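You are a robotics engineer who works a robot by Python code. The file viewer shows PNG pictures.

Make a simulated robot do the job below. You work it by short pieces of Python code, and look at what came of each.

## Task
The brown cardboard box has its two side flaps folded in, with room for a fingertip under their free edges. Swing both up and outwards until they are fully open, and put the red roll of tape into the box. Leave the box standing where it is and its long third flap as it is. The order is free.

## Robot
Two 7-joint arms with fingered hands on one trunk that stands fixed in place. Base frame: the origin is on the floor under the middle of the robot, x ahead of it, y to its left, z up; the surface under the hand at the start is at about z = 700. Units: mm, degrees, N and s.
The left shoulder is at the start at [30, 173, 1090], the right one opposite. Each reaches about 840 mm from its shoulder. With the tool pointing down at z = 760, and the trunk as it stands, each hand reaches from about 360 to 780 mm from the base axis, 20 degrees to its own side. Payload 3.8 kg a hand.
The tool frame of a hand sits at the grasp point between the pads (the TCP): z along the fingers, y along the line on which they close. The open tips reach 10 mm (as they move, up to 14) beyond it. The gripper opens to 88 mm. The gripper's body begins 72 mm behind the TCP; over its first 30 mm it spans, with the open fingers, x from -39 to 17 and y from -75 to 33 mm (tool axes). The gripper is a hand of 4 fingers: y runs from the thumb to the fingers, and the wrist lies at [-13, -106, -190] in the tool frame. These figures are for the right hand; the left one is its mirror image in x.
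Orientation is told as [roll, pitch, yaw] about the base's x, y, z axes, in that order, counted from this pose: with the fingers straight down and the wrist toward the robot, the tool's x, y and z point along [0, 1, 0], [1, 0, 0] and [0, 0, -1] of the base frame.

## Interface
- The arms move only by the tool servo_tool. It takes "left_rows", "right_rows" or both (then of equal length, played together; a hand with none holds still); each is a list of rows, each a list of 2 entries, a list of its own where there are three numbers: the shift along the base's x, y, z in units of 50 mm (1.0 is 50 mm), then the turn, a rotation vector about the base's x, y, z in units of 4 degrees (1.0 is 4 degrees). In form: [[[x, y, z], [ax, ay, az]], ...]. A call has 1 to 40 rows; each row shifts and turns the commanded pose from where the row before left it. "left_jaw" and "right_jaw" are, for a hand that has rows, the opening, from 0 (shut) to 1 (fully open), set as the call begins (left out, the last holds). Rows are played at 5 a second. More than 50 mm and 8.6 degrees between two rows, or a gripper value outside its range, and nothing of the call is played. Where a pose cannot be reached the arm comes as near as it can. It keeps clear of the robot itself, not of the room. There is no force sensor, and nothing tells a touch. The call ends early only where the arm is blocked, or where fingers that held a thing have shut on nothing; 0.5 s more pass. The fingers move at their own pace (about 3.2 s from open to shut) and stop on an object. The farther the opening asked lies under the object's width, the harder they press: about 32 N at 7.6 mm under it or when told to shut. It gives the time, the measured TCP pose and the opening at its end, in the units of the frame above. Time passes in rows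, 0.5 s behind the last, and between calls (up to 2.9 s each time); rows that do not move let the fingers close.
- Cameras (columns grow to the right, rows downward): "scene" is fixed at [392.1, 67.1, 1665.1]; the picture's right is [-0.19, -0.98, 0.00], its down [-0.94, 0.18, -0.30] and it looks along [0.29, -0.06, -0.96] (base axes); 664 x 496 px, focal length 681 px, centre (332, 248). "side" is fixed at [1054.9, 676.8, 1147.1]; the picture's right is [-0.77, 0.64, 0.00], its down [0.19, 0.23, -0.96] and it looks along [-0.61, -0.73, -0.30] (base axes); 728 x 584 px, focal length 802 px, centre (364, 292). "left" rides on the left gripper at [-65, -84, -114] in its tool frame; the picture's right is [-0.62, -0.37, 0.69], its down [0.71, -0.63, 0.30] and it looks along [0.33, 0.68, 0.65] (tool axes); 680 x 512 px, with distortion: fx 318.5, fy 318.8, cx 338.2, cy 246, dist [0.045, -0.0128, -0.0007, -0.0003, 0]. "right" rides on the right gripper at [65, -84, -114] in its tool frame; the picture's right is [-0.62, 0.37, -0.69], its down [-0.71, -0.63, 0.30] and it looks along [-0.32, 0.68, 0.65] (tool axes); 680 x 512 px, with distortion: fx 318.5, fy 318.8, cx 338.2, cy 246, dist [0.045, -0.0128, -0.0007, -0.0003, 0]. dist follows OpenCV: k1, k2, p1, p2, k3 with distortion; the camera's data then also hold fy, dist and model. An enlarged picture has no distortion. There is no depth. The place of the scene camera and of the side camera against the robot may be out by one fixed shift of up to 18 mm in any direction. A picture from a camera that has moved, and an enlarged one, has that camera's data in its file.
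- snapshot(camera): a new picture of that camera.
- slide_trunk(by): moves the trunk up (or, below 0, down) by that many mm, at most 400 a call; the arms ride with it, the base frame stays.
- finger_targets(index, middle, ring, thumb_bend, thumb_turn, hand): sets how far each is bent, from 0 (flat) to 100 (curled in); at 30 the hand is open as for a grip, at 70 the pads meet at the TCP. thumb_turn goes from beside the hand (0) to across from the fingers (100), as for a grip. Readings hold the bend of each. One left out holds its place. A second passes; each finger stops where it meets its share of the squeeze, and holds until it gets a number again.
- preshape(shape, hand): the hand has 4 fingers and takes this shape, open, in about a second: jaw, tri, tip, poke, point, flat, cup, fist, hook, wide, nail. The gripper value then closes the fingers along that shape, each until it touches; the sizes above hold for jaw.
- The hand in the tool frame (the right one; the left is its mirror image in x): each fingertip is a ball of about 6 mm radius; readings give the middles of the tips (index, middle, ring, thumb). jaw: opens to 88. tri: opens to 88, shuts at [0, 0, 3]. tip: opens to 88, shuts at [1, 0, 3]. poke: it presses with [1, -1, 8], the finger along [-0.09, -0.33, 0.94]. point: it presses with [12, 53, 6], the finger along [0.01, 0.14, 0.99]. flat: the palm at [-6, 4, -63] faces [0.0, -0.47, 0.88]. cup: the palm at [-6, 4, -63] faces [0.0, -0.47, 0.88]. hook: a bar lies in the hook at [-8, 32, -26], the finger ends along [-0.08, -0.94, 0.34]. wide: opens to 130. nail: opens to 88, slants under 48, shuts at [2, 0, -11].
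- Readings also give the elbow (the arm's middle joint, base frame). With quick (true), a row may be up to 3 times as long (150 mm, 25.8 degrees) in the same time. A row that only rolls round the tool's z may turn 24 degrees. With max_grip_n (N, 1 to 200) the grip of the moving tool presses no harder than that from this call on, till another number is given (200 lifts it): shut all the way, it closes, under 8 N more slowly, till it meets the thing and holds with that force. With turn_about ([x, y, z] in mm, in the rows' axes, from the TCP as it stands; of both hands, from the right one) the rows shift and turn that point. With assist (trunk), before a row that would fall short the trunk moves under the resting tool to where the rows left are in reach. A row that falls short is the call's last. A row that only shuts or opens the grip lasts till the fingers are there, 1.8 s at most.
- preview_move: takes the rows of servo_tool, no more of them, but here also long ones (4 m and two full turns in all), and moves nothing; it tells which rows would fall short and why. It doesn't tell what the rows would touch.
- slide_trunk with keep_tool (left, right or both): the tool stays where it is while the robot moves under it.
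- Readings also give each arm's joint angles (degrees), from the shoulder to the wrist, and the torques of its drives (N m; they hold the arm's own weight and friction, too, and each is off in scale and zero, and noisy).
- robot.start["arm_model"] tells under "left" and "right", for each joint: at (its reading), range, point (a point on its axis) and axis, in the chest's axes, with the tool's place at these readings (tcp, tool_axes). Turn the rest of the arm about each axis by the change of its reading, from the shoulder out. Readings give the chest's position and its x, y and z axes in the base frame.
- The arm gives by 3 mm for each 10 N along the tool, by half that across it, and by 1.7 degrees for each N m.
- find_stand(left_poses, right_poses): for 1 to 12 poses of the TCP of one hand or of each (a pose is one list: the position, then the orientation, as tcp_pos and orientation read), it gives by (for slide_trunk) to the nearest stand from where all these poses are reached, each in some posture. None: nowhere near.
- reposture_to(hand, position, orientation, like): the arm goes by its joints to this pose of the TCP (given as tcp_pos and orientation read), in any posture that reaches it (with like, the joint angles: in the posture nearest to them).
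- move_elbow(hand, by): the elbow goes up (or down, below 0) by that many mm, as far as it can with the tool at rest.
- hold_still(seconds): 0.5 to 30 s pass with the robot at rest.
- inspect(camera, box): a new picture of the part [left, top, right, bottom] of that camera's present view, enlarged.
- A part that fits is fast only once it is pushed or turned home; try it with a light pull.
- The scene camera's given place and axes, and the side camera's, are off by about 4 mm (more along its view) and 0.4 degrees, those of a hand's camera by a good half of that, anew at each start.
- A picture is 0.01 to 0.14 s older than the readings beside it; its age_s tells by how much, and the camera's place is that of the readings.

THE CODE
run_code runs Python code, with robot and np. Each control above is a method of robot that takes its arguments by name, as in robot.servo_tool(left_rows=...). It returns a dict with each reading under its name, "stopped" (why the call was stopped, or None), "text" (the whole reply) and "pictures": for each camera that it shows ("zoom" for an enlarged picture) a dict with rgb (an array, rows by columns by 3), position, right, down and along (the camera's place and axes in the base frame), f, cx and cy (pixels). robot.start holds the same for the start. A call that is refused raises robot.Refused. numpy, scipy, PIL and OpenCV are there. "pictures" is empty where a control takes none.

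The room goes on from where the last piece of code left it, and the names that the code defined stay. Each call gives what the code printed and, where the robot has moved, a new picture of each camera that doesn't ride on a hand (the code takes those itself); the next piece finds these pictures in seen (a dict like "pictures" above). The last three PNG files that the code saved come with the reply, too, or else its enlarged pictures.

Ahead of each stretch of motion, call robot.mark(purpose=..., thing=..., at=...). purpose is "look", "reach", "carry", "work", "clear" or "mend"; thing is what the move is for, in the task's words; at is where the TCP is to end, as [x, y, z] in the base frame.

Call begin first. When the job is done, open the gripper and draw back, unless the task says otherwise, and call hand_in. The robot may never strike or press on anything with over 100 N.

Request:
begin()

```text
The code runs in /workdir/runs/start0.
clock: 0.0
left_tcp_pos: [497.4, 249.2, 1019.1]
left_orientation: [0.0, -0.1, 0.0]
left_grip_width: 87.7
left_shape: jaw
left_bend: [30.0, 30.0, 30.0, 30.0, 97.0]
left_fingertips: [[-4.7, 48.7, 1.4], [9.4, 49.7, 3.2], [22.6, 50.3, 0.4], [-0.4, -49.4, 1.7]]
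left_joint angles: [8.7, 13.9, 2.3, 115.8, -50.4, 15.9, 31.4]
left_joint torques: [-2.85, -6.7, 2.26, -3.77, 0.05, -0.53, -0.07]
left_elbow: [139.1, 291.3, 1370.2]
right_tcp_pos: [556.6, -206.1, 1014.9]
right_orientation: [0.0, 0.0, 0.0]
right_grip_width: 87.6
right_shape: jaw
right_bend: [30.0, 30.0, 30.0, 30.0, 97.0]
right_fingertips: [[5.2, 48.7, 1.9], [-8.8, 50.5, 3.2], [-23.3, 49.6, -0.3], [0.1, -49.7, 0.1]]
right_joint angles: [-15.7, 25.4, -20.5, 103.8, -27.8, 15.6, 17.6]
right_joint torques: [-3.24, -9.06, 1.64, -5.19, -0.01, -0.51, 0.02]
right_elbow: [194.8, -234.3, 1363.7]
trunk travel left (down, up): [-96.0, 494.0]
chest position: [-0.3, 0.4, 1089.4]
chest axes: [[1.0, 0.0004, -0.0003], [-0.0004, 1.0, 0.0], [0.0003, 0.0, 1.0]]
at 0 s; pictures: scene, side
```

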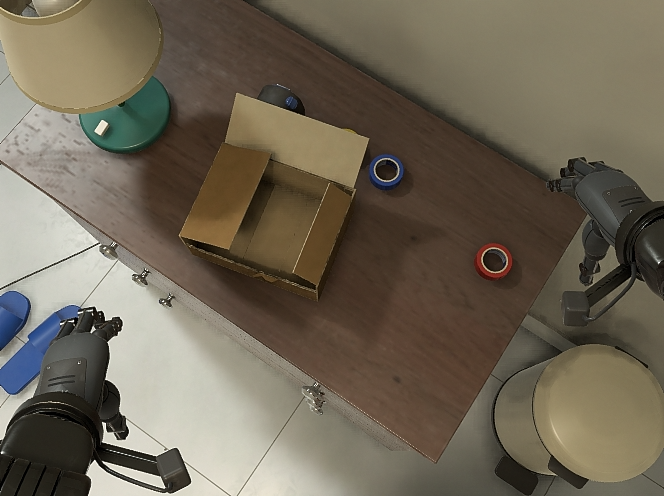

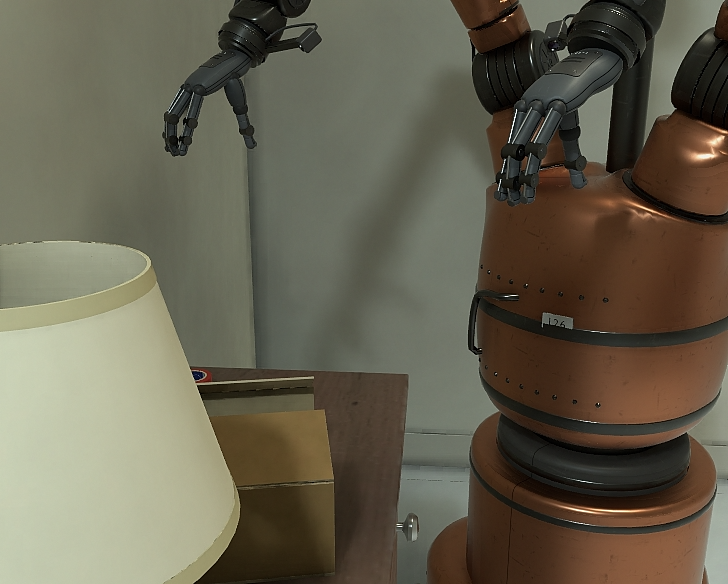

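```python
from PIL import Image
import json
print(robot.start.keys())
print(robot.start['arm_model'])
for k,v in robot.start['pictures'].items():
    print(k,{a:b for a,b in v.items() if a!='rgb'})
def save(p,name):
    Image.fromarray(p['rgb']).save(name)
z=robot.inspect(camera='scene',box=[160,70,400,310])
print(z['text']); 
Z1=z['pictures']['zoom']; print({a:b for a,b in Z1.items() if a!='rgb'},Z1['rgb'].shape)
save(Z1,'z1.png')
L0=robot.snapshot(camera='left')['pictures']['left']; save(L0,'l0.png')
R0=robot.snapshot(camera='right')['pictures']['right']; save(R0,'r0.png')
print({a:b for a,b in L0.items() if a!='rgb'})
print({a:b for a,b in R0.items() if a!='rgb'})
```

```text
dict_keys(['stopped', 'text', 'clock', 'left_tcp_pos', 'left_orientation', 'left_grip_width', 'left_shape', 'left_bend', 'left_fingertips', 'left_joint angles', 'left_joint torques', 'left_elbow', 'right_tcp_pos', 'right_orientation', 'right_grip_width', 'right_shape', 'right_bend', 'right_fingertips', 'right_joint angles', 'right_joint torques', 'right_elbow', 'trunk travel left (down, up)', 'chest position', 'chest axes', 'pictures', 'arm_model'])
{'left': {'at': [8.75, 13.86, 2.32, 115.77, -50.39, 15.94, 31.38], 'range': [[-129.0, 129.0], [-84.0, 118.0], [-147.0, 147.0], [2.0, 147.0], [-164.0, 164.0], [-115.0, 115.0], [-172.0, 172.0]], 'point': [[29.7, 119.2, -148.3], [29.7, 173.4, 0.3], [52.6, 208.9, 87.3], [140.2, 292.4, 281.0], [235.6, 290.9, 246.1], [390.7, 262.0, 119.3], [432.8, 262.1, 63.4]], 'axis': [[-0.0003, 0.3429, 0.9394], [-0.152, 0.9285, -0.3389], [-0.2365, -0.3671, -0.8996], [-0.113, 0.93, -0.3498], [-0.7662, 0.1426, 0.6266], [0.4153, 0.854, 0.3135], [-0.6021, -0.0003, 0.7984]], 'slides': [False, False, False, False, False, False, False], 'tcp': [496.7, 249.5, -70.5], 'tool_axes':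 [[-0.0005, 1.0, 0.0], [1.0, 0.0005, 0.0004], [0.0004, 0.0, -1.0]]}, 'right': {'at': [-15.66, 25.43, -20.52, 103.75, -27.84, 15.63, 17.64], 'range': [[-129.0, 129.0], [-84.0, 118.0], [-147.0, 147.0], [2.0, 147.0], [-164.0, 164.0], [-115.0, 115.0], [-172.0, 172.0]], 'point': [[29.7, -119.2, -148.3], [29.7, -173.5, 0.3], [69.7, -192.9, 86.2], [195.2, -236.9, 271.9], [291.9, -235.8, 240.5], [450.7, -219.2, 116.2], [492.9, -219.1, 60.3]], 'axis': [[0.0003, 0.3429, -0.9394], [-0.2701, 0.9045, 0.3301], [0.4133, -0.2008, 0.8882], [0.052, 0.979, 0.1971], [0.7848, 0.082, -0.6143], [-0.2424, 0.9528, -0.1825], [0.6022, 0.0003, -0.7984]], 'slides': [False, False, False, False, False, False, False], 'tcp': [556.7, -206.5, -73.6], 'tool_axes': [[-0.0005, 1.0, 0.0], [1.0, 0.0005, 0.0004], [0.0004, 0.0, -1.0]]}}
scene {'position': array([ 392.1,   67.1, 1665.1]), 'right': array([-0.1911, -0.9816,  0.    ]), 'down': array([-0.9379,  0.1826, -0.2951]), 'along': array([ 0.2896, -0.0564, -0.9555]), 'f': 681.4, 'cx': 332.0, 'cy': 248.0, 'age_s': 0.098}
right {'position': array([ 472.9, -141. , 1128.6]), 'right': array([ 0.3682, -0.6207,  0.6922]), 'down': array([-0.6307, -0.7138, -0.3045]), 'along': array([ 0.6831, -0.3244, -0.6542]), 'f': 318.5, 'cx': 338.2, 'cy': 246.0, 'fy': 318.8, 'dist': array([ 0.045 , -0.0128, -0.0007, -0.0003,  0.    ]), 'model': 'radial', 'age_s': 0.052}
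left {'position': array([ 411.4,  184.5, 1131.7]), 'right': array([-0.3677, -0.6215, -0.6917]), 'down': array([-0.6314,  0.713 , -0.305 ]), 'along': array([ 0.6827,  0.3247, -0.6546]), 'f': 318.5, 'cx': 338.2, 'cy': 246.0, 'fy': 318.8, 'dist': array([ 0.045 , -0.0128, -0.0007, -0.0003,  0.    ]), 'model': 'radial', 'age_s': 0.029}
side {'position': array([1054.9,  676.8, 1147.1]), 'right': array([-0.7665,  0.6422,  0.    ]), 'down': array([ 0.1897,  0.2264, -0.9554]), 'along': array([-0.6136, -0.7323, -0.2954]), 'f': 802.3, 'cx': 364.0, 'cy': 292.0, 'age_s': 0.093}
2.07 times; it has an f, cx and cy of its own
{'position': array([ 392.1,   67.1, 1665.1]), 'right': array([-0.1911, -0.9816,  0.    ]), 'down': array([-0.9379,  0.1826, -0.2951]), 'along': array([ 0.2896, -0.0564, -0.9555]), 'f': 1408.2, 'cx': 439.5, 'cy': 367.9, 'age_s': 0.098} (496, 664, 3)
{'position': array([ 411.4,  184.5, 1131.7]), 'right': array([-0.3677, -0.6215, -0.6917]), 'down': array([-0.6314,  0.713 , -0.305 ]), 'along': array([ 0.6827,  0.3247, -0.6546]), 'f': 318.5, 'cx': 338.2, 'cy': 246.0, 'fy': 318.8, 'dist': array([ 0.045 , -0.0128, -0.0007, -0.0003,  0.    ]), 'model': 'radial', 'age_s': 0.029}
{'position': array([ 472.9, -141. , 1128.6]), 'right': array([ 0.3682, -0.6207,  0.6922]), 'down': array([-0.6307, -0.7138, -0.3045]), 'along': array([ 0.6831, -0.3244, -0.6542]), 'f': 318.5, 'cx': 338.2, 'cy': 246.0, 'fy': 318.8, 'dist': array([ 0.045 , -0.0128, -0.0007, -0.0003,  0.    ]), 'model': 'radial', 'age_s': 0.052}
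at 0 s; pictures: z1.png, l0.png, r0.png
```

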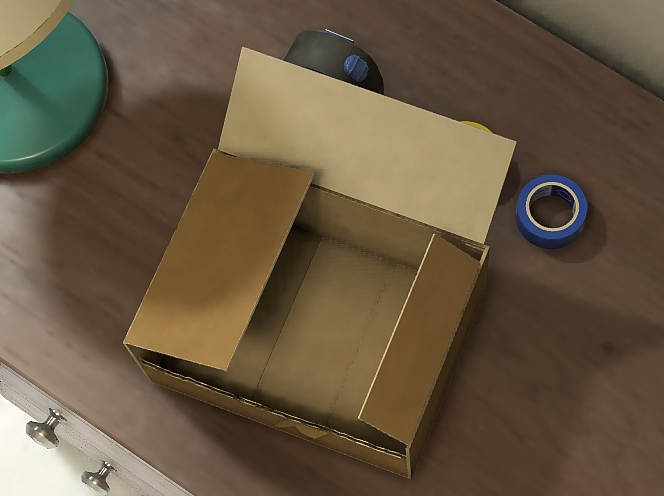

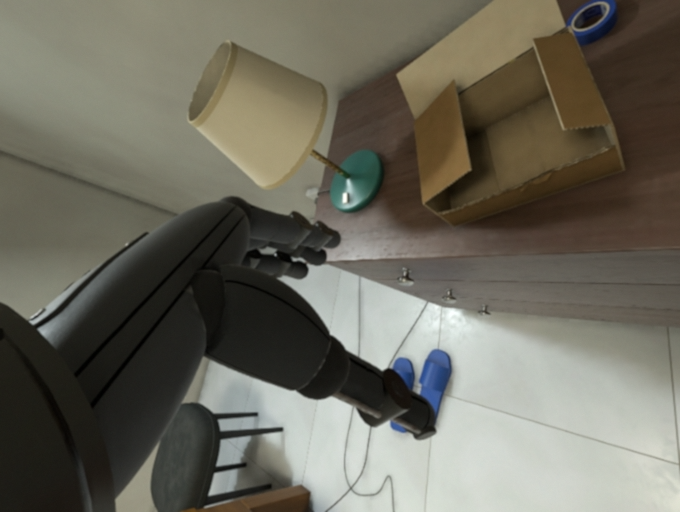

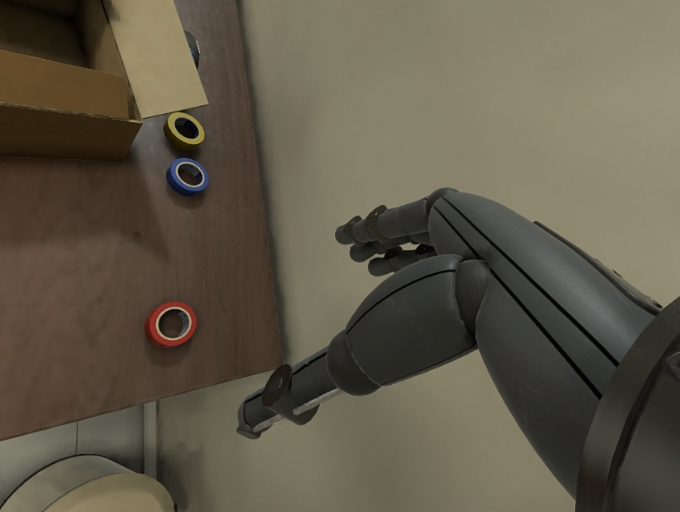

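```python
def zoom(cam,box,name):
    r=robot.inspect(camera=cam,box=box); p=r['pictures']['zoom']; save(p,name); print(name,r['text'][:60],p['rgb'].shape,p['f'],p['cx'],p['cy']); return p
ZL=zoom('left',[390,0,650,240],'zl.png')
ZS=zoom('side',[170,350,430,584],'zs.png')
ZR=zoom('right',[0,0,240,210],'zr.png')
```

```text
zl.png 2.19 times; it has an f, cx and cy of its own (513, 680, 3) 697.2 -47.1 525.5
zs.png 2.50 times; it has an f, cx and cy of its own (584, 728, 3) 2002.2 523.7 -144.8
zr.png 2.50 times; it has an f, cx and cy of its own (513, 680, 3) 797.1 868.8 599.6
at 0 s; pictures: zl.png, zs.png, zr.png
```

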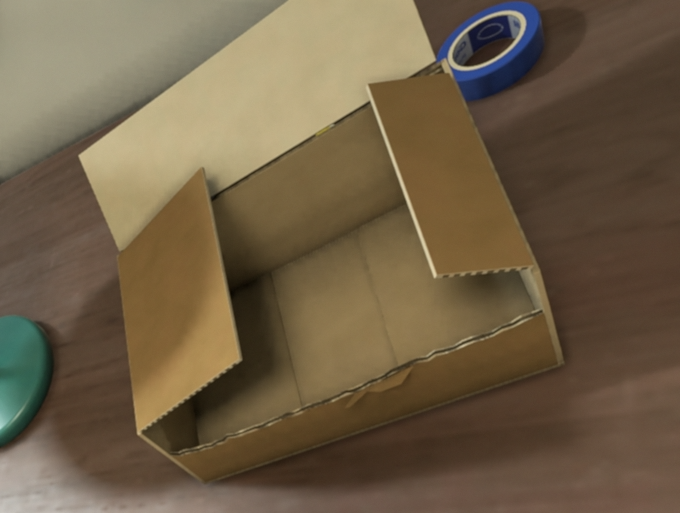

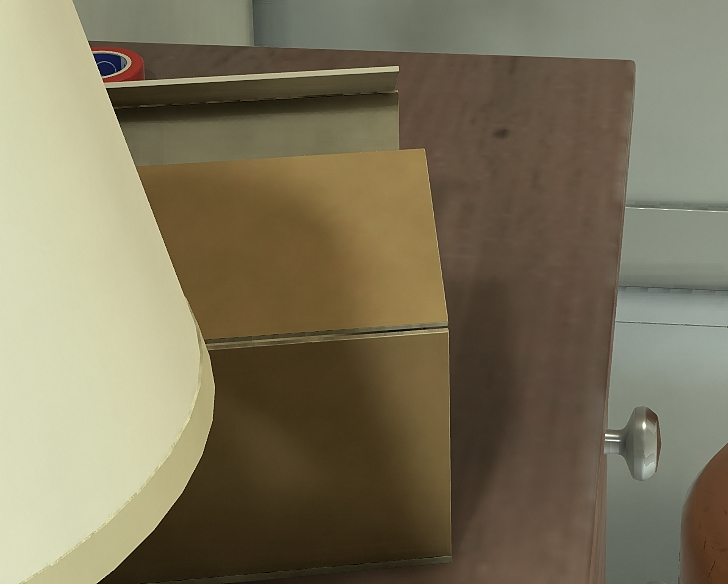

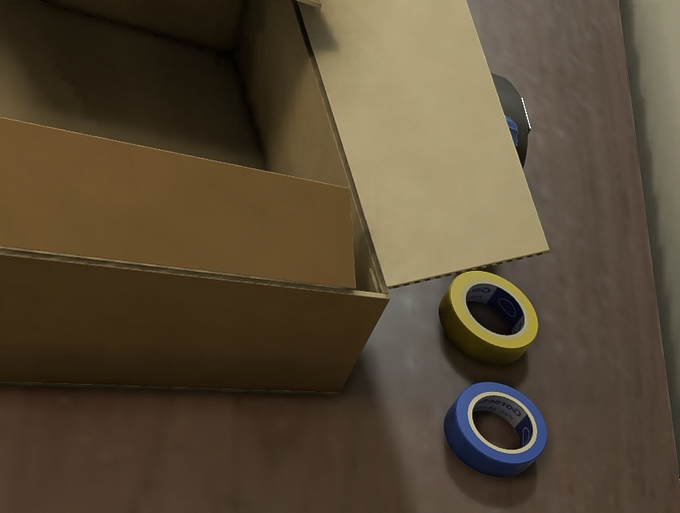

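```python
import cv2
np.set_printoptions(precision=1,suppress=True)
def ray(p,u,v):
    if 'dist' in p and p.get('dist') is not None:
        K=np.array([[p['f'],0,p['cx']],[0,p.get('fy',p['f']),p['cy']],[0,0,1]])
        x,y=cv2.undistortPoints(np.array([[[u,v]]],float),K,np.array(p['dist'],float))[0,0]
    else:
        x=(u-p['cx'])/p['f']; y=(v-p['cy'])/p['f']
    d=np.array(p['right'])*x+np.array(p['down'])*y+np.array(p['along'])
    return np.array(p['position'],float),d/np.linalg.norm(d)
def tri(*obs):
    A=np.zeros((3,3));b=np.zeros(3);rs=[ray(*o) for o in obs]
    for o,d in rs:
        M=np.eye(3)-np.outer(d,d);A+=M;b+=M@o
    X=np.linalg.solve(A,b)
    return X,[round(float(np.linalg.norm(np.cross(X-o,d))),1) for o,d in rs]
def onz(p,u,v,z):
    o,d=ray(p,u,v);return o+d*(z-o[2])/d[2]
def proj(p,X):
    X=np.atleast_2d(X)-np.array(p['position'])
    c=np.stack([X@np.array(p['right']),X@np.array(p['down']),X@np.array(p['along'])],1)
    if 'dist' in p and p.get('dist') is not None:
        K=np.array([[p['f'],0,p['cx']],[0,p.get('fy',p['f']),p['cy']],[0,0,1]])
        return cv2.projectPoints(c,np.zeros(3),np.zeros(3),K,np.array(p['dist'],float))[0][:,0]
    return np.stack([c[:,0]/c[:,2]*p['f']+p['cx'],c[:,1]/c[:,2]*p['f']+p['cy']],1)
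pts={
'Lfree_near':[(Z1,226,370),(ZL,241,360),(ZS,425,149)],
'Lfree_far':[(Z1,313,171),(ZL,203,168)],
'Lhinge_near':[(Z1,125,343),(ZL,138,432),(ZS,448,327)],
'Lhinge_far':[(Z1,214,151),(ZL,118,254)],
'Rfree_near':[(Z1,360,418),(ZL,436,275),(ZS,398,67)],
'Rfree_far':[(Z1,434,234),(ZL,369,84),(ZR,349,188)],
'Rhinge_near':[(Z1,408,445),(ZL,534,267)],
'Rhinge_far':[(Z1,481,263),(ZL,452,75),(ZR,356,289)],
'Rwalltop_far':[(Z1,489,247),(ZL,447,60),(ZR,389,295)],
'Rbot_near':[(Z1,410,478),(ZL,563,364)],
'Lbot_near':[(Z1,153,383),(ZL,204,482),(ZS,451,560)],
'long_L':[(Z1,243,47),(ZL,79,156)],
'long_R':[(Z1,516,141),(ZR,549,250)],
'nearwall_R':[(Z1,405,456),(ZL,541,312)],
'nearwall_L':[(Z1,143,361),(ZL,174,453)],
'blue':[(Z1,553,207),(ZL,487,40),(ZR,502,423)],
'red':[(robot.start['pictures']['scene'],494.5,260),(R0,173,323)],
'tablecorner':[(robot.start['pictures']['scene'],436,462),(ZS,635,60)],
'tablecorner2':[(robot.start['pictures']['scene'],0,161),(L0,316,258)],
}
for k,v in pts.items(): print(k,*tri(*v))
ZT=zoom('scene',[464,235,524,285],'zt.png')
ZTR=zoom('right',[130,290,215,360],'ztr.png')
ZB=zoom('scene',[170,130,370,305],'zb.png')
```

```text
Lfree_near [659.9 148.1 829.1] [9.1, 8.8, 3.2]
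Lfree_far [805.3  69.6 798. ] [3.9, 3.9]
Lhinge_near [700.  211.7 800.7] [8.9, 8.1, 3.0]
Lhinge_far [847.6 135.6 770.5] [3.1, 3.1]
Rfree_near [616.3  73.1 825. ] [7.8, 7.6, 2.7]
Rfree_far [732.3   4.5 813.2] [8.0, 5.4, 5.3]
Rhinge_near [609.8  41.7 776.4] [5.0, 5.0]
Rhinge_far [715.2 -23.3 789.8] [8.4, 5.7, 5.3]
Rwalltop_far [726.1 -30.7 788.5] [8.2, 5.8, 5.3]
Rbot_near [608.2  42.2 682.5] [5.9, 5.9]
Lbot_near [700.1 211.6 711.3] [8.4, 7.1, 2.5]
long_L [897.2 102.2 816.9] [2.3, 2.3]
long_R [782.9 -55.9 830. ] [6.4, 6.4]
nearwall_R [611.5  43.7 737.6] [6.0, 6.0]
nearwall_L [724.  213.2 716.3] [2.5, 2.5]
blue [776.2 -91.2 715.5] [8.4, 4.7, 6.5]
red [ 610.3 -212.2  717.3] [7.1, 7.1]
tablecorner [358.6 -65.  715.9] [3.7, 3.7]
tablecorner2 [954.  504.9 641.4] [6.7, 6.7]
zt.png 9.92 times; it has an f, cx and cy of its own (496, 664, 3) 6759.2 -1275.0 129.0
ztr.png 7.40 times; it has an f, cx and cy of its own (513, 680, 3) 2355.5 1547.1 -320.6
zb.png 2.83 times; it has an f, cx and cy of its own (496, 664, 3) 1931.2 507.7 334.4
at 0 s; pictures: zt.png, ztr.png, zb.png
```

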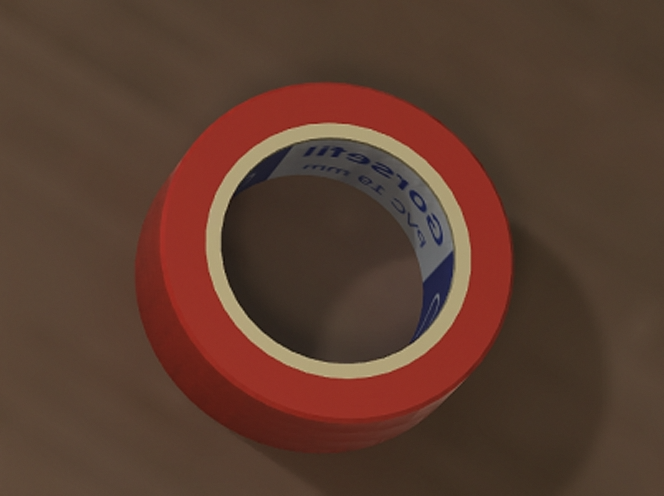

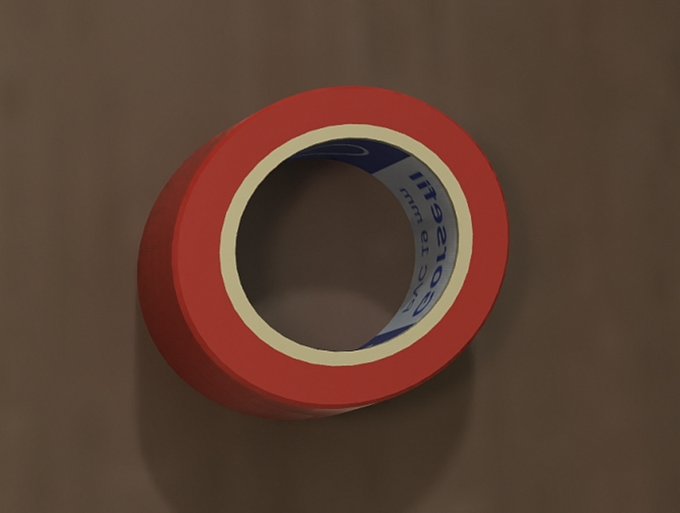

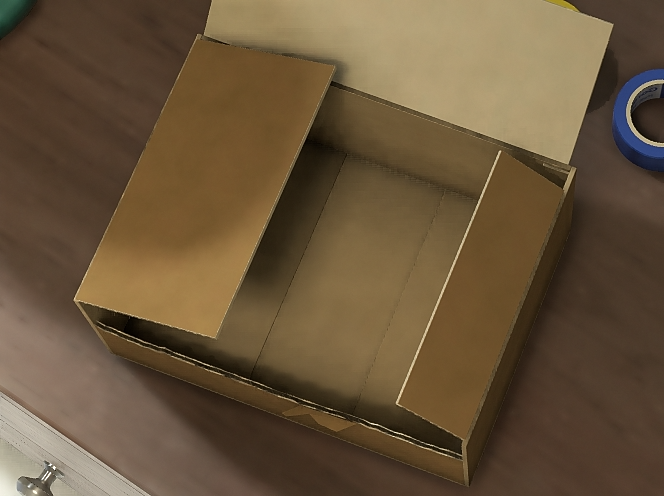

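```python
from scipy.spatial.transform import Rotation as Rot
from PIL import ImageDraw
RT0=np.array([[0,1,0],[1,0,0],[0,0,-1.]]).T
def Rof(o): return Rot.from_euler('xyz',o,degrees=True).as_matrix()@RT0
def oof(R): return Rot.from_matrix(R@RT0.T).as_euler('xyz',degrees=True)
def tips(st,h): return np.array(st[h+'_tcp_pos'])+np.array(st[h+'_fingertips'])@Rof(st[h+'_orientation']).T
st=robot.start
def overlay(p,X,name,r=3):
    im=Image.fromarray(p['rgb']);d=ImageDraw.Draw(im)
    for i,(u,v) in enumerate(proj(p,X)):
        d.ellipse([u-r,v-r,u+r,v+r],outline=(255,0,0)); d.text((u+5,v),str(i),fill=(255,255,0))
    im.save(name)
A1=zoom('side',[150,70,280,174],'a1.png');overlay(A1,tips(st,'right'),'a1.png');print(proj(A1,tips(st,'right')))
A2=zoom('side',[480,120,610,224],'a2.png');overlay(A2,tips(st,'left'),'a2.png');print(proj(A2,tips(st,'left')))
A3=zoom('scene',[500,140,664,300],'a3.png');overlay(A3,tips(st,'right'),'a3.png');print(proj(A3,tips(st,'right')))
```

```text
a1.png 5.60 times; it has an f, cx and cy of its own (584, 728, 3) 4492.7 1198.4 1244.0
[[171.4 513.1]
 [133.4 513. ]
 [104.8 489.3]
 [552.5 463.9]]
a2.png 5.60 times; it has an f, cx and cy of its own (584, 728, 3) 4492.7 -649.6 964.0
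[[107.3 486.8]
 [176.  514.1]
 [245.7 509.5]
 [531.2 417.9]]
a3.png 3.10 times; it has an f, cx and cy of its own (496, 664, 3) 2112.3 -365.2 334.8
[[305.7 164.4]
 [343.6 153.4]
 [389.9 144.1]
 [410.8 443.1]]
at 0 s; pictures: a1.png, a2.png, a3.png
```

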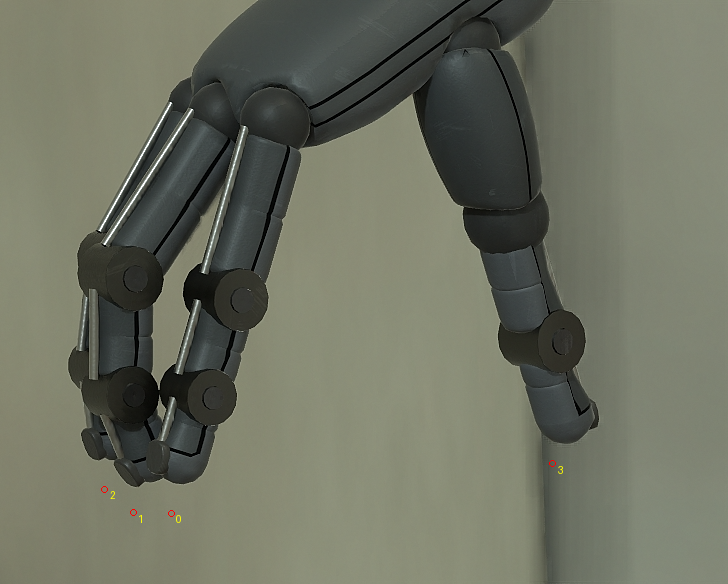

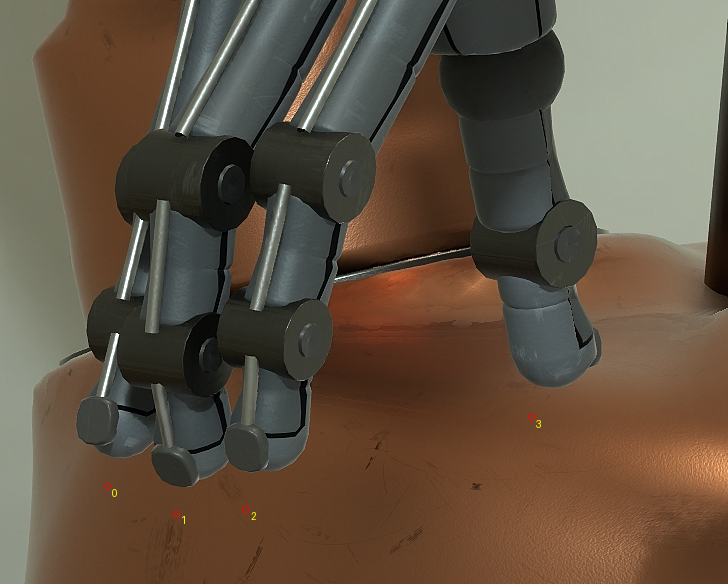

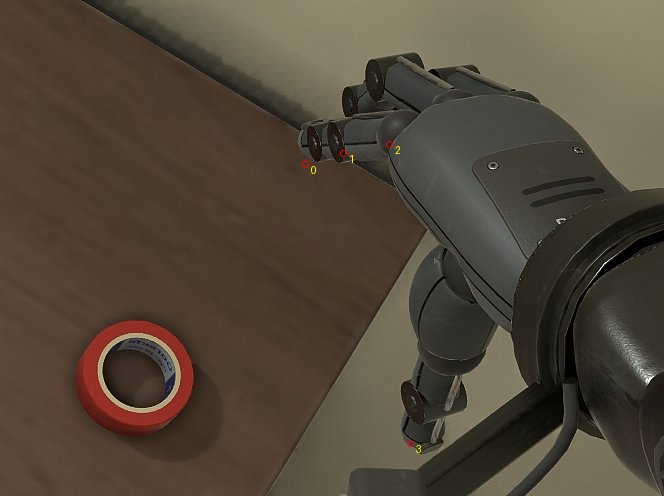

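```python
A4=zoom('scene',[20,295,200,450],'a4.png');overlay(A4,tips(st,'left'),'a4.png');print(proj(A4,tips(st,'left')))
B1=zoom('scene',[170,135,290,265],'b1.png')
B2=zoom('scene',[260,170,380,305],'b2.png')
```

```text
a4.png 3.20 times; it has an f, cx and cy of its own (496, 664, 3) 2180.4 1042.4 -150.4
[[362.8 113.3]
 [317.3 120. ]
 [269.9 124.8]
 [382.8 449.4]]
b1.png 3.82 times; it has an f, cx and cy of its own (496, 664, 3) 2599.7 721.2 431.1
b2.png 3.67 times; it has an f, cx and cy of its own (496, 664, 3) 2503.4 376.1 286.6
at 0 s; pictures: a4.png, b1.png, b2.png
```

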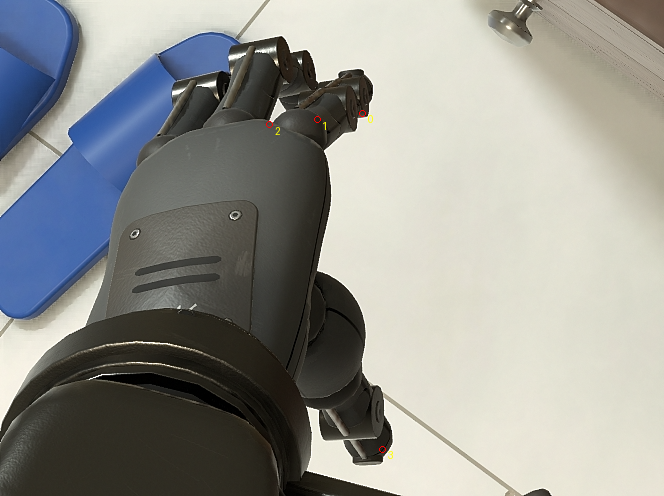

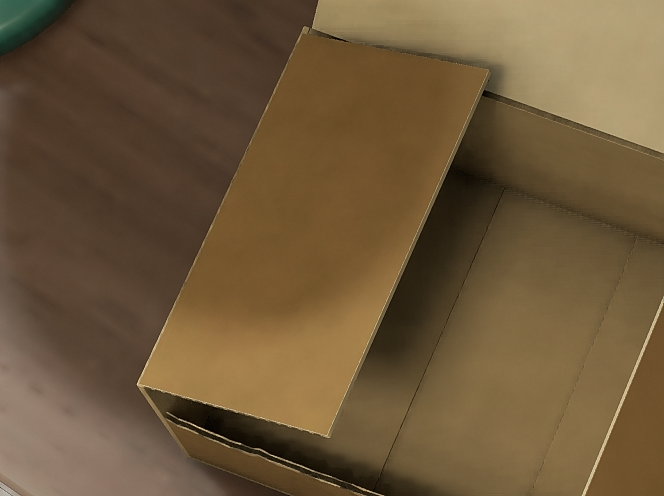

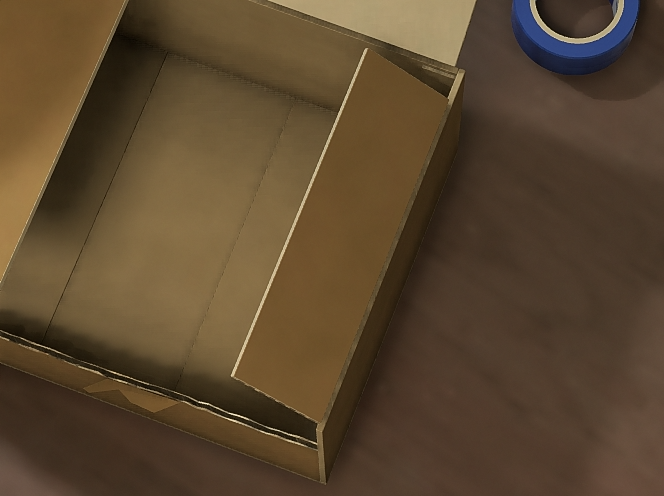

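```python
from scipy.optimize import least_squares
S0=robot.start['pictures']['scene']; D0=robot.start['pictures']['side']
for p in [S0,Z1,ZB,ZT,A3,A4,B1,B2]: p['cam']='scene'
for p in [D0,ZS,A1,A2]: p['cam']='side'
for p in [L0,ZL]: p['cam']='left'
for p in [R0,ZR,ZTR]: p['cam']='right'
pts={
'Lfree_near':[(B1,329,436),(ZL,240,360),(ZS,425,149)],
'Lfree_far':[(B1,488,69),(ZL,202,168)],
'Lhinge_near':[(B1,142,385),(ZL,139,431),(ZS,447,324)],
'Lhinge_far':[(B1,304,34),(ZL,118,254)],
'Rfree_near':[(B2,235,376),(ZL,437,274),(ZS,398,66)],
'Rfree_far':[(B2,367,48),(ZL,370,84),(ZR,349,188)],
'Rhinge_near':[(B2,318,423),(ZL,531,266)],
'Rhinge_far':[(B2,447,99),(ZL,450,74),(ZR,356,289)],
'Rwalltop_far':[(B2,465,70),(ZL,447,59),(ZR,389,297)],
'Rbot_near':[(B2,326,484),(ZL,563,364)],
'Lbot_near':[(B1,190,458),(ZL,204,482),(ZS,451,560)],
'long_L':[(Z1,243,47),(ZL,79,156)],
'long_R':[(Z1,516,141),(ZR,549,250)],
'nearwall_R':[(B2,318,446),(ZL,541,312)],
'nearwall_L':[(B1,168,417),(ZL,172,453)],
'blue':[(Z1,553,207),(ZL,487,40),(ZR,502,423)],
'red':[(ZT,338.5,250.5),(ZTR,346.5,245)],
'tablecorner':[(S0,436,462),(ZS,635,60)],
'floorseam1':[(B2,166,52),(ZL,271,272)],
'floorseam2':[(B2,291,97),(ZL,358,229)],
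}
tR=tips(st,'right');tL=tips(st,'left')
known=[(A1,183,458,tR[0]),(A1,563,414,tR[3]),(A2,121,423,tL[0]),(A2,194,447,tL[1]),(A2,270,435,tL[2]),(A2,551,345,tL[3]),(A3,317,140,tR[0]),(A3,421,430,tR[3]),(A4,354,92,tL[0]),(A4,370,437,tL[3])]
cams=['scene','side','left','right']
def corr(p,c):
    i=cams.index(p['cam']); t=c[3+6*i:6+6*i].copy(); r=c[6+6*i:9+6*i]
    A=np.stack([p['right'],p['down'],p['along']],1)
    q=dict(p); 
    q['position']=np.array(p['position'])+A@t+(c[:3] if i<2 else 0)
    A2_=A@Rot.from_rotvec(np.radians(r)).as_matrix()
    q['right'],q['down'],q['along']=A2_.T
    return q
f0={'scene':681,'side':802,'left':318.5,'right':318.5}
def bundle(pts,known,extra=None):
    names=list(pts); X0=np.array([tri(*pts[k])[0] for k in names])
    def res(x):
        c=x[:27];X=x[27:].reshape(-1,3);r=[c[:3]/10]
        for i in range(4):
            s=1 if i<2 else .55
            r+= [c[3+6*i:6+6*i]/(np.array([2.5,2.5,4])*s),c[6+6*i:9+6*i]/(.28*s)]
        for k,Xk in zip(names,X):
            for p,u,v in pts[k]:
                r.append((proj(corr(p,c),Xk)[0]-[u,v])/(0.6*p['f']/f0[p['cam']]))
        for p,u,v,Xk in known:
            r.append((proj(corr(p,c),Xk)[0]-[u,v])/(1.2*p['f']/f0[p['cam']]))
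        if extra: r.append(extra(dict(zip(names,X))))
        return np.concatenate(r)
    s=least_squares(res,np.r_[np.zeros(27),X0.ravel()])
    return s.x[:27],dict(zip(names,s.x[27:].reshape(-1,3))),s
def ex(P):
    return np.array([P['Lfree_near'][2]-P['Lfree_far'][2],P['Rfree_near'][2]-P['Rfree_far'][2],P['Lhinge_near'][2]-P['Lhinge_far'][2],P['Rhinge_near'][2]-P['Rhinge_far'][2],P['Rhinge_near'][2]-P['Lhinge_near'][2],P['Rbot_near'][2]-P['Lbot_near'][2]])/1.0
C,P,s=bundle(pts,known,ex)
np.set_printoptions(precision=2)
print(s.cost,C[:3],C[3:].reshape(4,6))
np.set_printoptions(precision=1)
for k in P: print(k,P[k],tri(*[(corr(p,C),u,v) for p,u,v in pts[k]]))
```

```text
21.493667606669344 [ 1.87  0.21 -8.95] [[-0.31 -0.18  1.61 -0.54  0.08 -0.14]
 [ 0.09 -0.1   0.88 -0.13 -0.08 -0.04]
 [-1.91 -1.83  0.95  0.08 -0.17 -0.05]
 [ 1.42 -0.12  1.99  0.04  0.18 -0.  ]]
Lfree_near [661.2 148.2 821.3] (array([661.2, 148.2, 821.3]), [0.6, 0.8, 0.4])
Lfree_far [783.4  74.2 820.8] (array([784.4,  73.9, 819.3]), [0.2, 0.2])
Lhinge_near [700.8 211.6 794. ] (array([700.8, 211.6, 793.8]), [0.1, 0.1, 0.0])
Lhinge_far [822.6 136.8 794.5] (array([820.9, 136.9, 796.9]), [0.0, 0.0])
Rfree_near [617.5  72.5 816.9] (array([617.5,  72.5, 816.9]), [0.1, 0.1, 0.1])
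Rfree_far [728.2   4.5 816.8] (array([728.2,   4.6, 816.7]), [0.3, 0.5, 0.3])
Rhinge_near [601.4  46.4 794.1] (array([600.7,  46.9, 795.9]), [0.1, 0.1])
Rhinge_far [712.1 -22.4 793.8] (array([712.2, -22.3, 793.6]), [0.3, 0.3, 0.1])
Rwalltop_far [722.6 -30.5 792. ] (array([722.7, -30.6, 791.9]), [0.4, 0.4, 0.4])
Rbot_near [598.7  46.1 703.4] (array([598.4,  46.2, 703.9]), [0.2, 0.2])
Lbot_near [701.4 212.7 703.3] (array([701.3, 212.6, 703.4]), [0.7, 0.8, 0.3])
long_L [872.4 104.7 836.6] (array([872.3, 104.7, 836.8]), [0.8, 0.8])
long_R [772.5 -56.4 837.3] (array([772.4, -56.4, 837.4]), [0.3, 0.3])
nearwall_R [601.5  47.5 756.7] (array([601.5,  47.5, 756.7]), [0.0, 0.0])
nearwall_L [701.2 210.3 754.3] (array([701.1, 210.3, 754.3]), [0.2, 0.2])
blue [770.9 -89.4 721.6] (array([770.6, -89.4, 721.9]), [0.3, 0.9, 0.7])
red [ 606.7 -211.5  718.5] (array([ 606.6, -211.4,  719. ]), [0.2, 0.2])
tablecorner [354.6 -68.  701.5] (array([354.5, -68. , 701.5]), [0.2, 0.2])
floorseam1 [785.8  76.9 706.8] (array([785.8,  76.9, 706.8]), [0.2, 0.2])
floorseam2 [755.8  29.5 707.5] (array([756. ,  29.7, 707.2]), [1.3, 1.3])
at 0 s; pictures: none, as the robot has not moved
```

```python
U=(P['Lfree_far']-P['Lfree_near'])+(P['Rfree_far']-P['Rfree_near'])+(P['Lhinge_far']-P['Lhinge_near']);U[2]=0;U/=np.linalg.norm(U)
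V=np.array([-U[1],U[0],0]);Zh=np.array([0,0,1.]);O=P['Rhinge_near']*[1,1,0]
BF=np.stack([U,V,Zh],1)
tob=lambda X:(np.array(X)-O)@BF
fromb=lambda b:O+np.array(b,float)@BF.T
print(np.degrees(np.arctan2(U[1],U[0])))
for k in P: print(k,tob(P[k]))
cS=corr(S0,C);cL=corr(L0,C);cD=corr(D0,C)
print('lamp switch',tri((cS,102,127),(cL,346,198)))
print('lamp stem foot',tri((cS,122,103),(cL,348,176)))
for z in (860,880,900,920): print(z,[onz(cS,*q,z)[:2] for q in [(163,40),(140,88),(85,113),(30,97)]], onz(cD,240,500,z))
for pose in ([620,100,790,0,0,10],[690,220,810,0,20,10],[620,120,790,0,0,-70],[590,60,810,0,20,-70]):
    print(pose,robot.find_stand(left_poses=[pose])['text'])
print(robot.find_stand(right_poses=[[607,-211,712,0,0,0],[700,80,730,0,0,20]])['text'])
```

```text
-31.44039643932468
Lfree_near [ -2.1 118.  821.3]
Lfree_far [140.8 118.6 820.8]
Lhinge_near [ -1.3 192.7 794. ]
Lhinge_far [141.5 192.5 794.5]
Rfree_near [  0.2  30.6 816.9]
Rfree_far [130.1  30.3 816.8]
Rhinge_near [  0.    0.  794.1]
Rhinge_far [130.4  -1.  793.8]
Rwalltop_far [143.6  -2.4 792. ]
Rbot_near [ -2.1  -1.7 703.4]
Lbot_near [ -1.4 194.  703.3]
long_L [200.8 191.  836.6]
long_R [199.6   1.5 837.3]
nearwall_R [ -0.5   1.  756.7]
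nearwall_L [ -0.3 191.8 754.3]
blue [215.4 -27.5 721.6]
red [ 139.1 -217.3  718.5]
tablecorner [-150.9 -226.4  701.5]
floorseam1 [141.4 122.2 706.8]
floorseam2 [140.5  66.1 707.5]
lamp switch (array([918. , 317.1, 725.3]), [0.6, 0.6])
lamp stem foot (array([947.2, 282.2, 734.3]), [1.3, 1.3])
860 [array([955.1, 188.2]), array([889.1, 226.3]), array([866.3, 300.1]), array([902.9, 368.4])] [829.7 282.4 860. ]
880 [array([941. , 185.1]), array([876.6, 222.3]), array([854.4, 294.2]), array([890.1, 360.8])] [846.  310.7 880. ]
900 [array([926.9, 182.1]), array([864.2, 218.3]), array([842.5, 288.4]), array([877.3, 353.2])] [862.3 339.1 900. ]
920 [array([912.8, 179.1]), array([851.7, 214.3]), array([830.7, 282.5]), array([864.5, 345.6])] [878.6 367.4 920. ]
[620, 100, 790, 0, 0, 10] by: 0.0
[690, 220, 810, 0, 20, 10] by: None
[620, 120, 790, 0, 0, -70] by: 0.0
[590, 60, 810, 0, 20, -70] by: 0.0
by: None
at 0 s; pictures: scene, side
```

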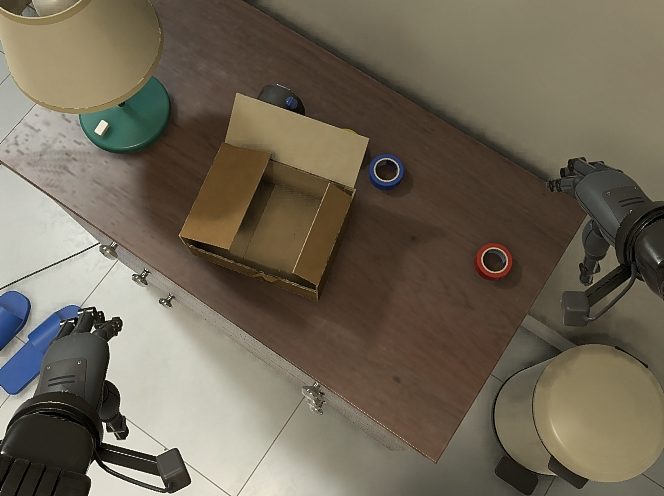

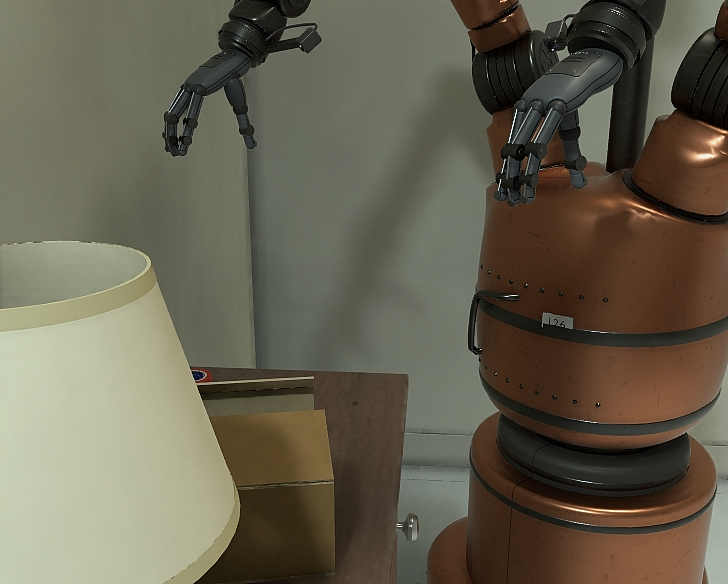

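```python
print('table back corner',onz(cS,587,213,701),onz(cS,245,0,701),'front',onz(cS,0,161,701))
for b in ([55,60,722],[70,70,722]):
  for pitch in (0,-10,-20):
    out=[]
    for yaw in (-10,10,30,45,58):
        r=robot.find_stand(right_poses=[list(map(float,fromb(b)))+[0,pitch,yaw]])
        out.append((yaw,r['by']))
    print(b,fromb(b),pitch,out)
for pitch in (0,-10,-20):
    print(pitch,[(yaw,robot.find_stand(right_poses=[[607,-211,712,0,pitch,yaw]])['by']) for yaw in (-10,10,30,45,58)])
print('clock',r.get('clock'))
```

```text
table back corner [ 655.6 -370.3  701. ] [1116.9   71.5  701. ] front [904.  480.2 701. ]
[55, 60, 722] [679.6  68.9 722. ] 0 [(-10, None), (10, None), (30, None), (45, None), (58, None)]
[55, 60, 722] [679.6  68.9 722. ] -10 [(-10, None), (10, 0.0), (30, None), (45, None), (58, None)]
[55, 60, 722] [679.6  68.9 722. ] -20 [(-10, None), (10, 0.0), (30, 0.0), (45, None), (58, None)]
[70, 70, 722] [697.6  69.7 722. ] 0 [(-10, None), (10, None), (30, None), (45, None), (58, None)]
[70, 70, 722] [697.6  69.7 722. ] -10 [(-10, None), (10, None), (30, None), (45, None), (58, None)]
[70, 70, 722] [697.6  69.7 722. ] -20 [(-10, None), (10, 0.0), (30, None), (45, None), (58, None)]
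0 [(-10, 0.0), (10, 0.0), (30, 0.0), (45, 0.0), (58, 0.0)]
-10 [(-10, 0.0), (10, 0.0), (30, 0.0), (45, 0.0), (58, 0.0)]
-20 [(-10, 0.0), (10, 0.0), (30, 0.0), (45, 0.0), (58, 0.0)]
clock None
at 0 s; pictures: scene, side
```

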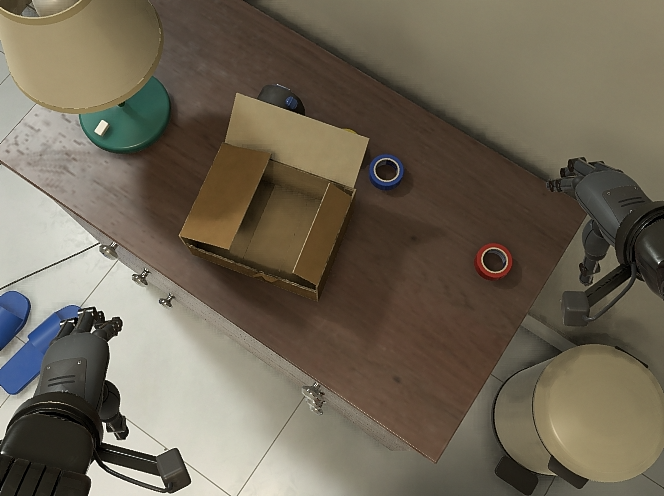

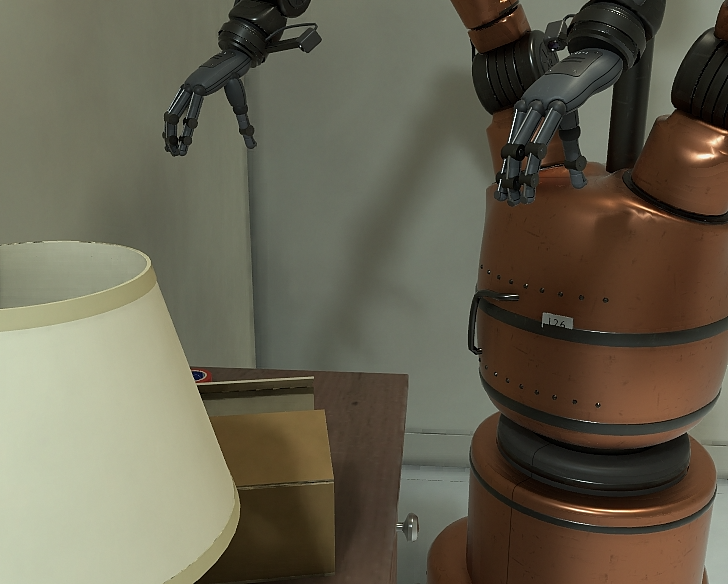

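```python
AM=robot.start['arm_model']
def fk(h,q,chest=np.array([0,0,1089.5])):
    m=AM[h];R=np.eye(3);t=np.zeros(3);js=[]
    for i in range(7):
        p=np.array(m['point'][i]);a=np.array(m['axis'][i]);a=a/np.linalg.norm(a)
        js.append(R@p+t+chest)
        Ri=Rot.from_rotvec(a*np.radians(q[i]-m['at'][i])).as_matrix()
        t=R@(p-Ri@p)+t;R=R@Ri
    return R@np.array(m['tcp'])+t+chest,R@np.array(m['tool_axes']).T,np.array(js)
for e in (2,10,20,30,40,50,60):
    q=np.array(AM['right']['at']);q[3]=e;_,_,js=fk('right',q);print(e,np.linalg.norm(js[5]-js[1]).round(1))
def row(p0,R0_,p1,R1): return [list(map(float,(np.array(p1)-p0)/50)),list(map(float,np.degrees(Rot.from_matrix(R1@R0_.T).as_rotvec())/4))]
r=robot.preview_move(right_rows=[row(np.array(st['right_tcp_pos']),Rof(st['right_orientation']),[680,69,722],Rof([0,0,10]))]);print(r['text'])
r=robot.preview_move(right_rows=[row(np.array(st['right_tcp_pos']),Rof(st['right_orientation']),[690,80,722],Rof([0,0,10]))]);print(r['text'])
r=robot.preview_move(left_rows=[row(np.array(st['left_tcp_pos']),Rof(st['left_orientation']),[690,220,810],Rof([0,20,10]))]);print(r['text'])
cT=corr(ZT,C);print('tape dia',np.linalg.norm(onz(cT,162,250,719)-onz(cT,514,250,719)),np.linalg.norm(onz(cT,335,82,719)-onz(cT,342,420,719)))
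```

```text
2 621.1
10 623.8
20 622.9
30 617.3
40 606.9
50 592.0
60 572.6
every row is in reach
right fingertips at the last pose, as now bent (base frame): [[728.0, 82.0, 721.0], [731.0, 68.0, 720.0], [734.0, 55.0, 723.0], [631.0, 60.0, 722.0]]
every row is in reach
right fingertips at the last pose, as now bent (base frame): [[738.0, 93.0, 721.0], [741.0, 79.0, 720.0], [744.0, 66.0, 723.0], [641.0, 71.0, 722.0]]
left hand would fall short: row 1 (row 1: the arm is stretched; short by 5.0 mm and 0.0 degrees; the last pose is in reach with the trunk moved by -50.0 mm; with assist the robot looks for a place from which the rows are in reach)
left fingertips at the last pose, as now bent (base frame): [[735.0, 223.0, 791.0], [733.0, 237.0, 790.0], [732.0, 251.0, 792.0], [643.0, 212.0, 826.0]]
tape dia 50.630579516929615 50.500180667284035
at 0 s; pictures: scene, side
```

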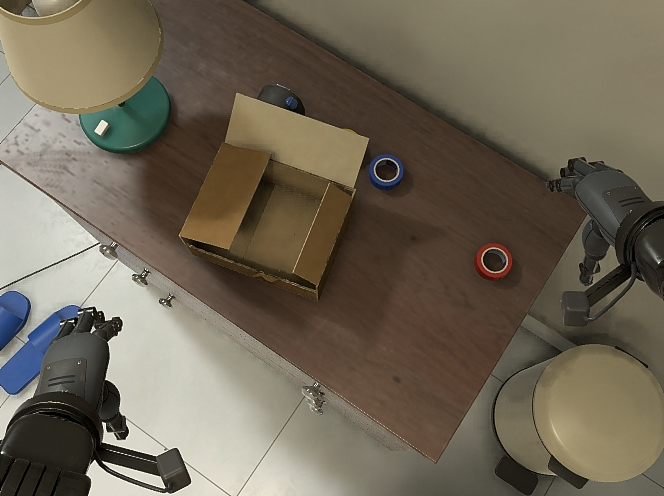

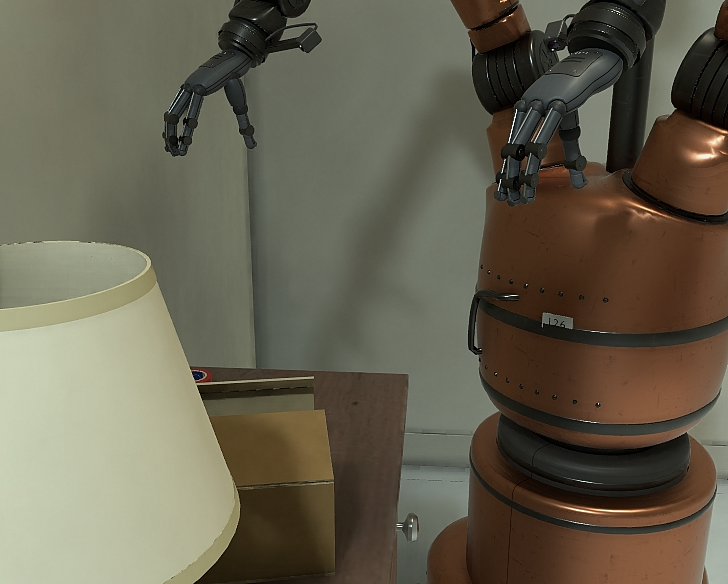

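```python
robot.mark(purpose='reach',thing='left side flap of the box',at=[497,249,939])
r=robot.slide_trunk(by=-80);print(r['stopped'])
r=robot.preshape(shape='point',hand='left');print(r['text'])
st=r
a=zoom('side',[440,130,680,330],'a.png');a['cam']='side';overlay(corr(a,C),tips(st,'left'),'a.png')
L1=robot.snapshot(camera='left')['pictures']['left'];L1['cam']='left';overlay(corr(L1,C),np.r_[tips(st,'left'),list(P.values())],'l1.png',2)
R1=robot.snapshot(camera='right')['pictures']['right'];R1['cam']='right';overlay(corr(R1,C),np.r_[tips(st,'right'),list(P.values())],'r1.png',2)
```

```text
None
clock: 3.1
left_tcp_pos: [498.7, 251.2, 938.2]
left_orientation: [0.0, -0.1, 0.1]
left_grip_width: 0.0
left_shape: point
left_bend: [25.0, 96.0, 97.0, 100.0, 57.0]
left_fingertips: [[-12.2, 56.8, -1.9], [8.2, -6.9, -42.8], [20.4, -8.9, -48.5], [-16.0, 27.8, -22.6]]
left_joint angles: [8.7, 13.9, 2.1, 115.8, -50.4, 15.8, 31.3]
left_joint torques: [-2.93, -6.87, 2.43, -3.8, 0.05, -0.48, 0.01]
left_elbow: [143.9, 292.7, 1293.3]
right_tcp_pos: [557.3, -205.7, 934.4]
right_orientation: [0.0, 0.0, 0.1]
right_grip_width: 88.2
right_shape: jaw
right_bend: [30.0, 30.0, 30.0, 30.0, 97.0]
right_fingertips: [[5.2, 48.7, 1.9], [-8.8, 50.5, 3.2], [-23.3, 49.6, -0.3], [0.1, -49.7, 0.1]]
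right_joint angles: [-15.5, 25.4, -20.4, 103.9, -28.2, 15.6, 17.9]
right_joint torques: [-3.14, -9.12, 1.64, -5.11, 0.01, -0.51, 0.02]
right_elbow: [196.6, -237.4, 1281.5]
trunk travel left (down, up): [-16.0, 574.0]
chest position: [0.7, -0.5, 1009.8]
chest axes: [[1.0, 0.0, -0.0003], [0.0, 1.0, 0.0], [0.0003, 0.0, 1.0]]
a.png 2.92 times; it has an f, cx and cy of its own (584, 728, 3) 2342.6 -208.3 473.0
at 3 s; pictures: scene, side, a.png, l1.png, r1.png
```

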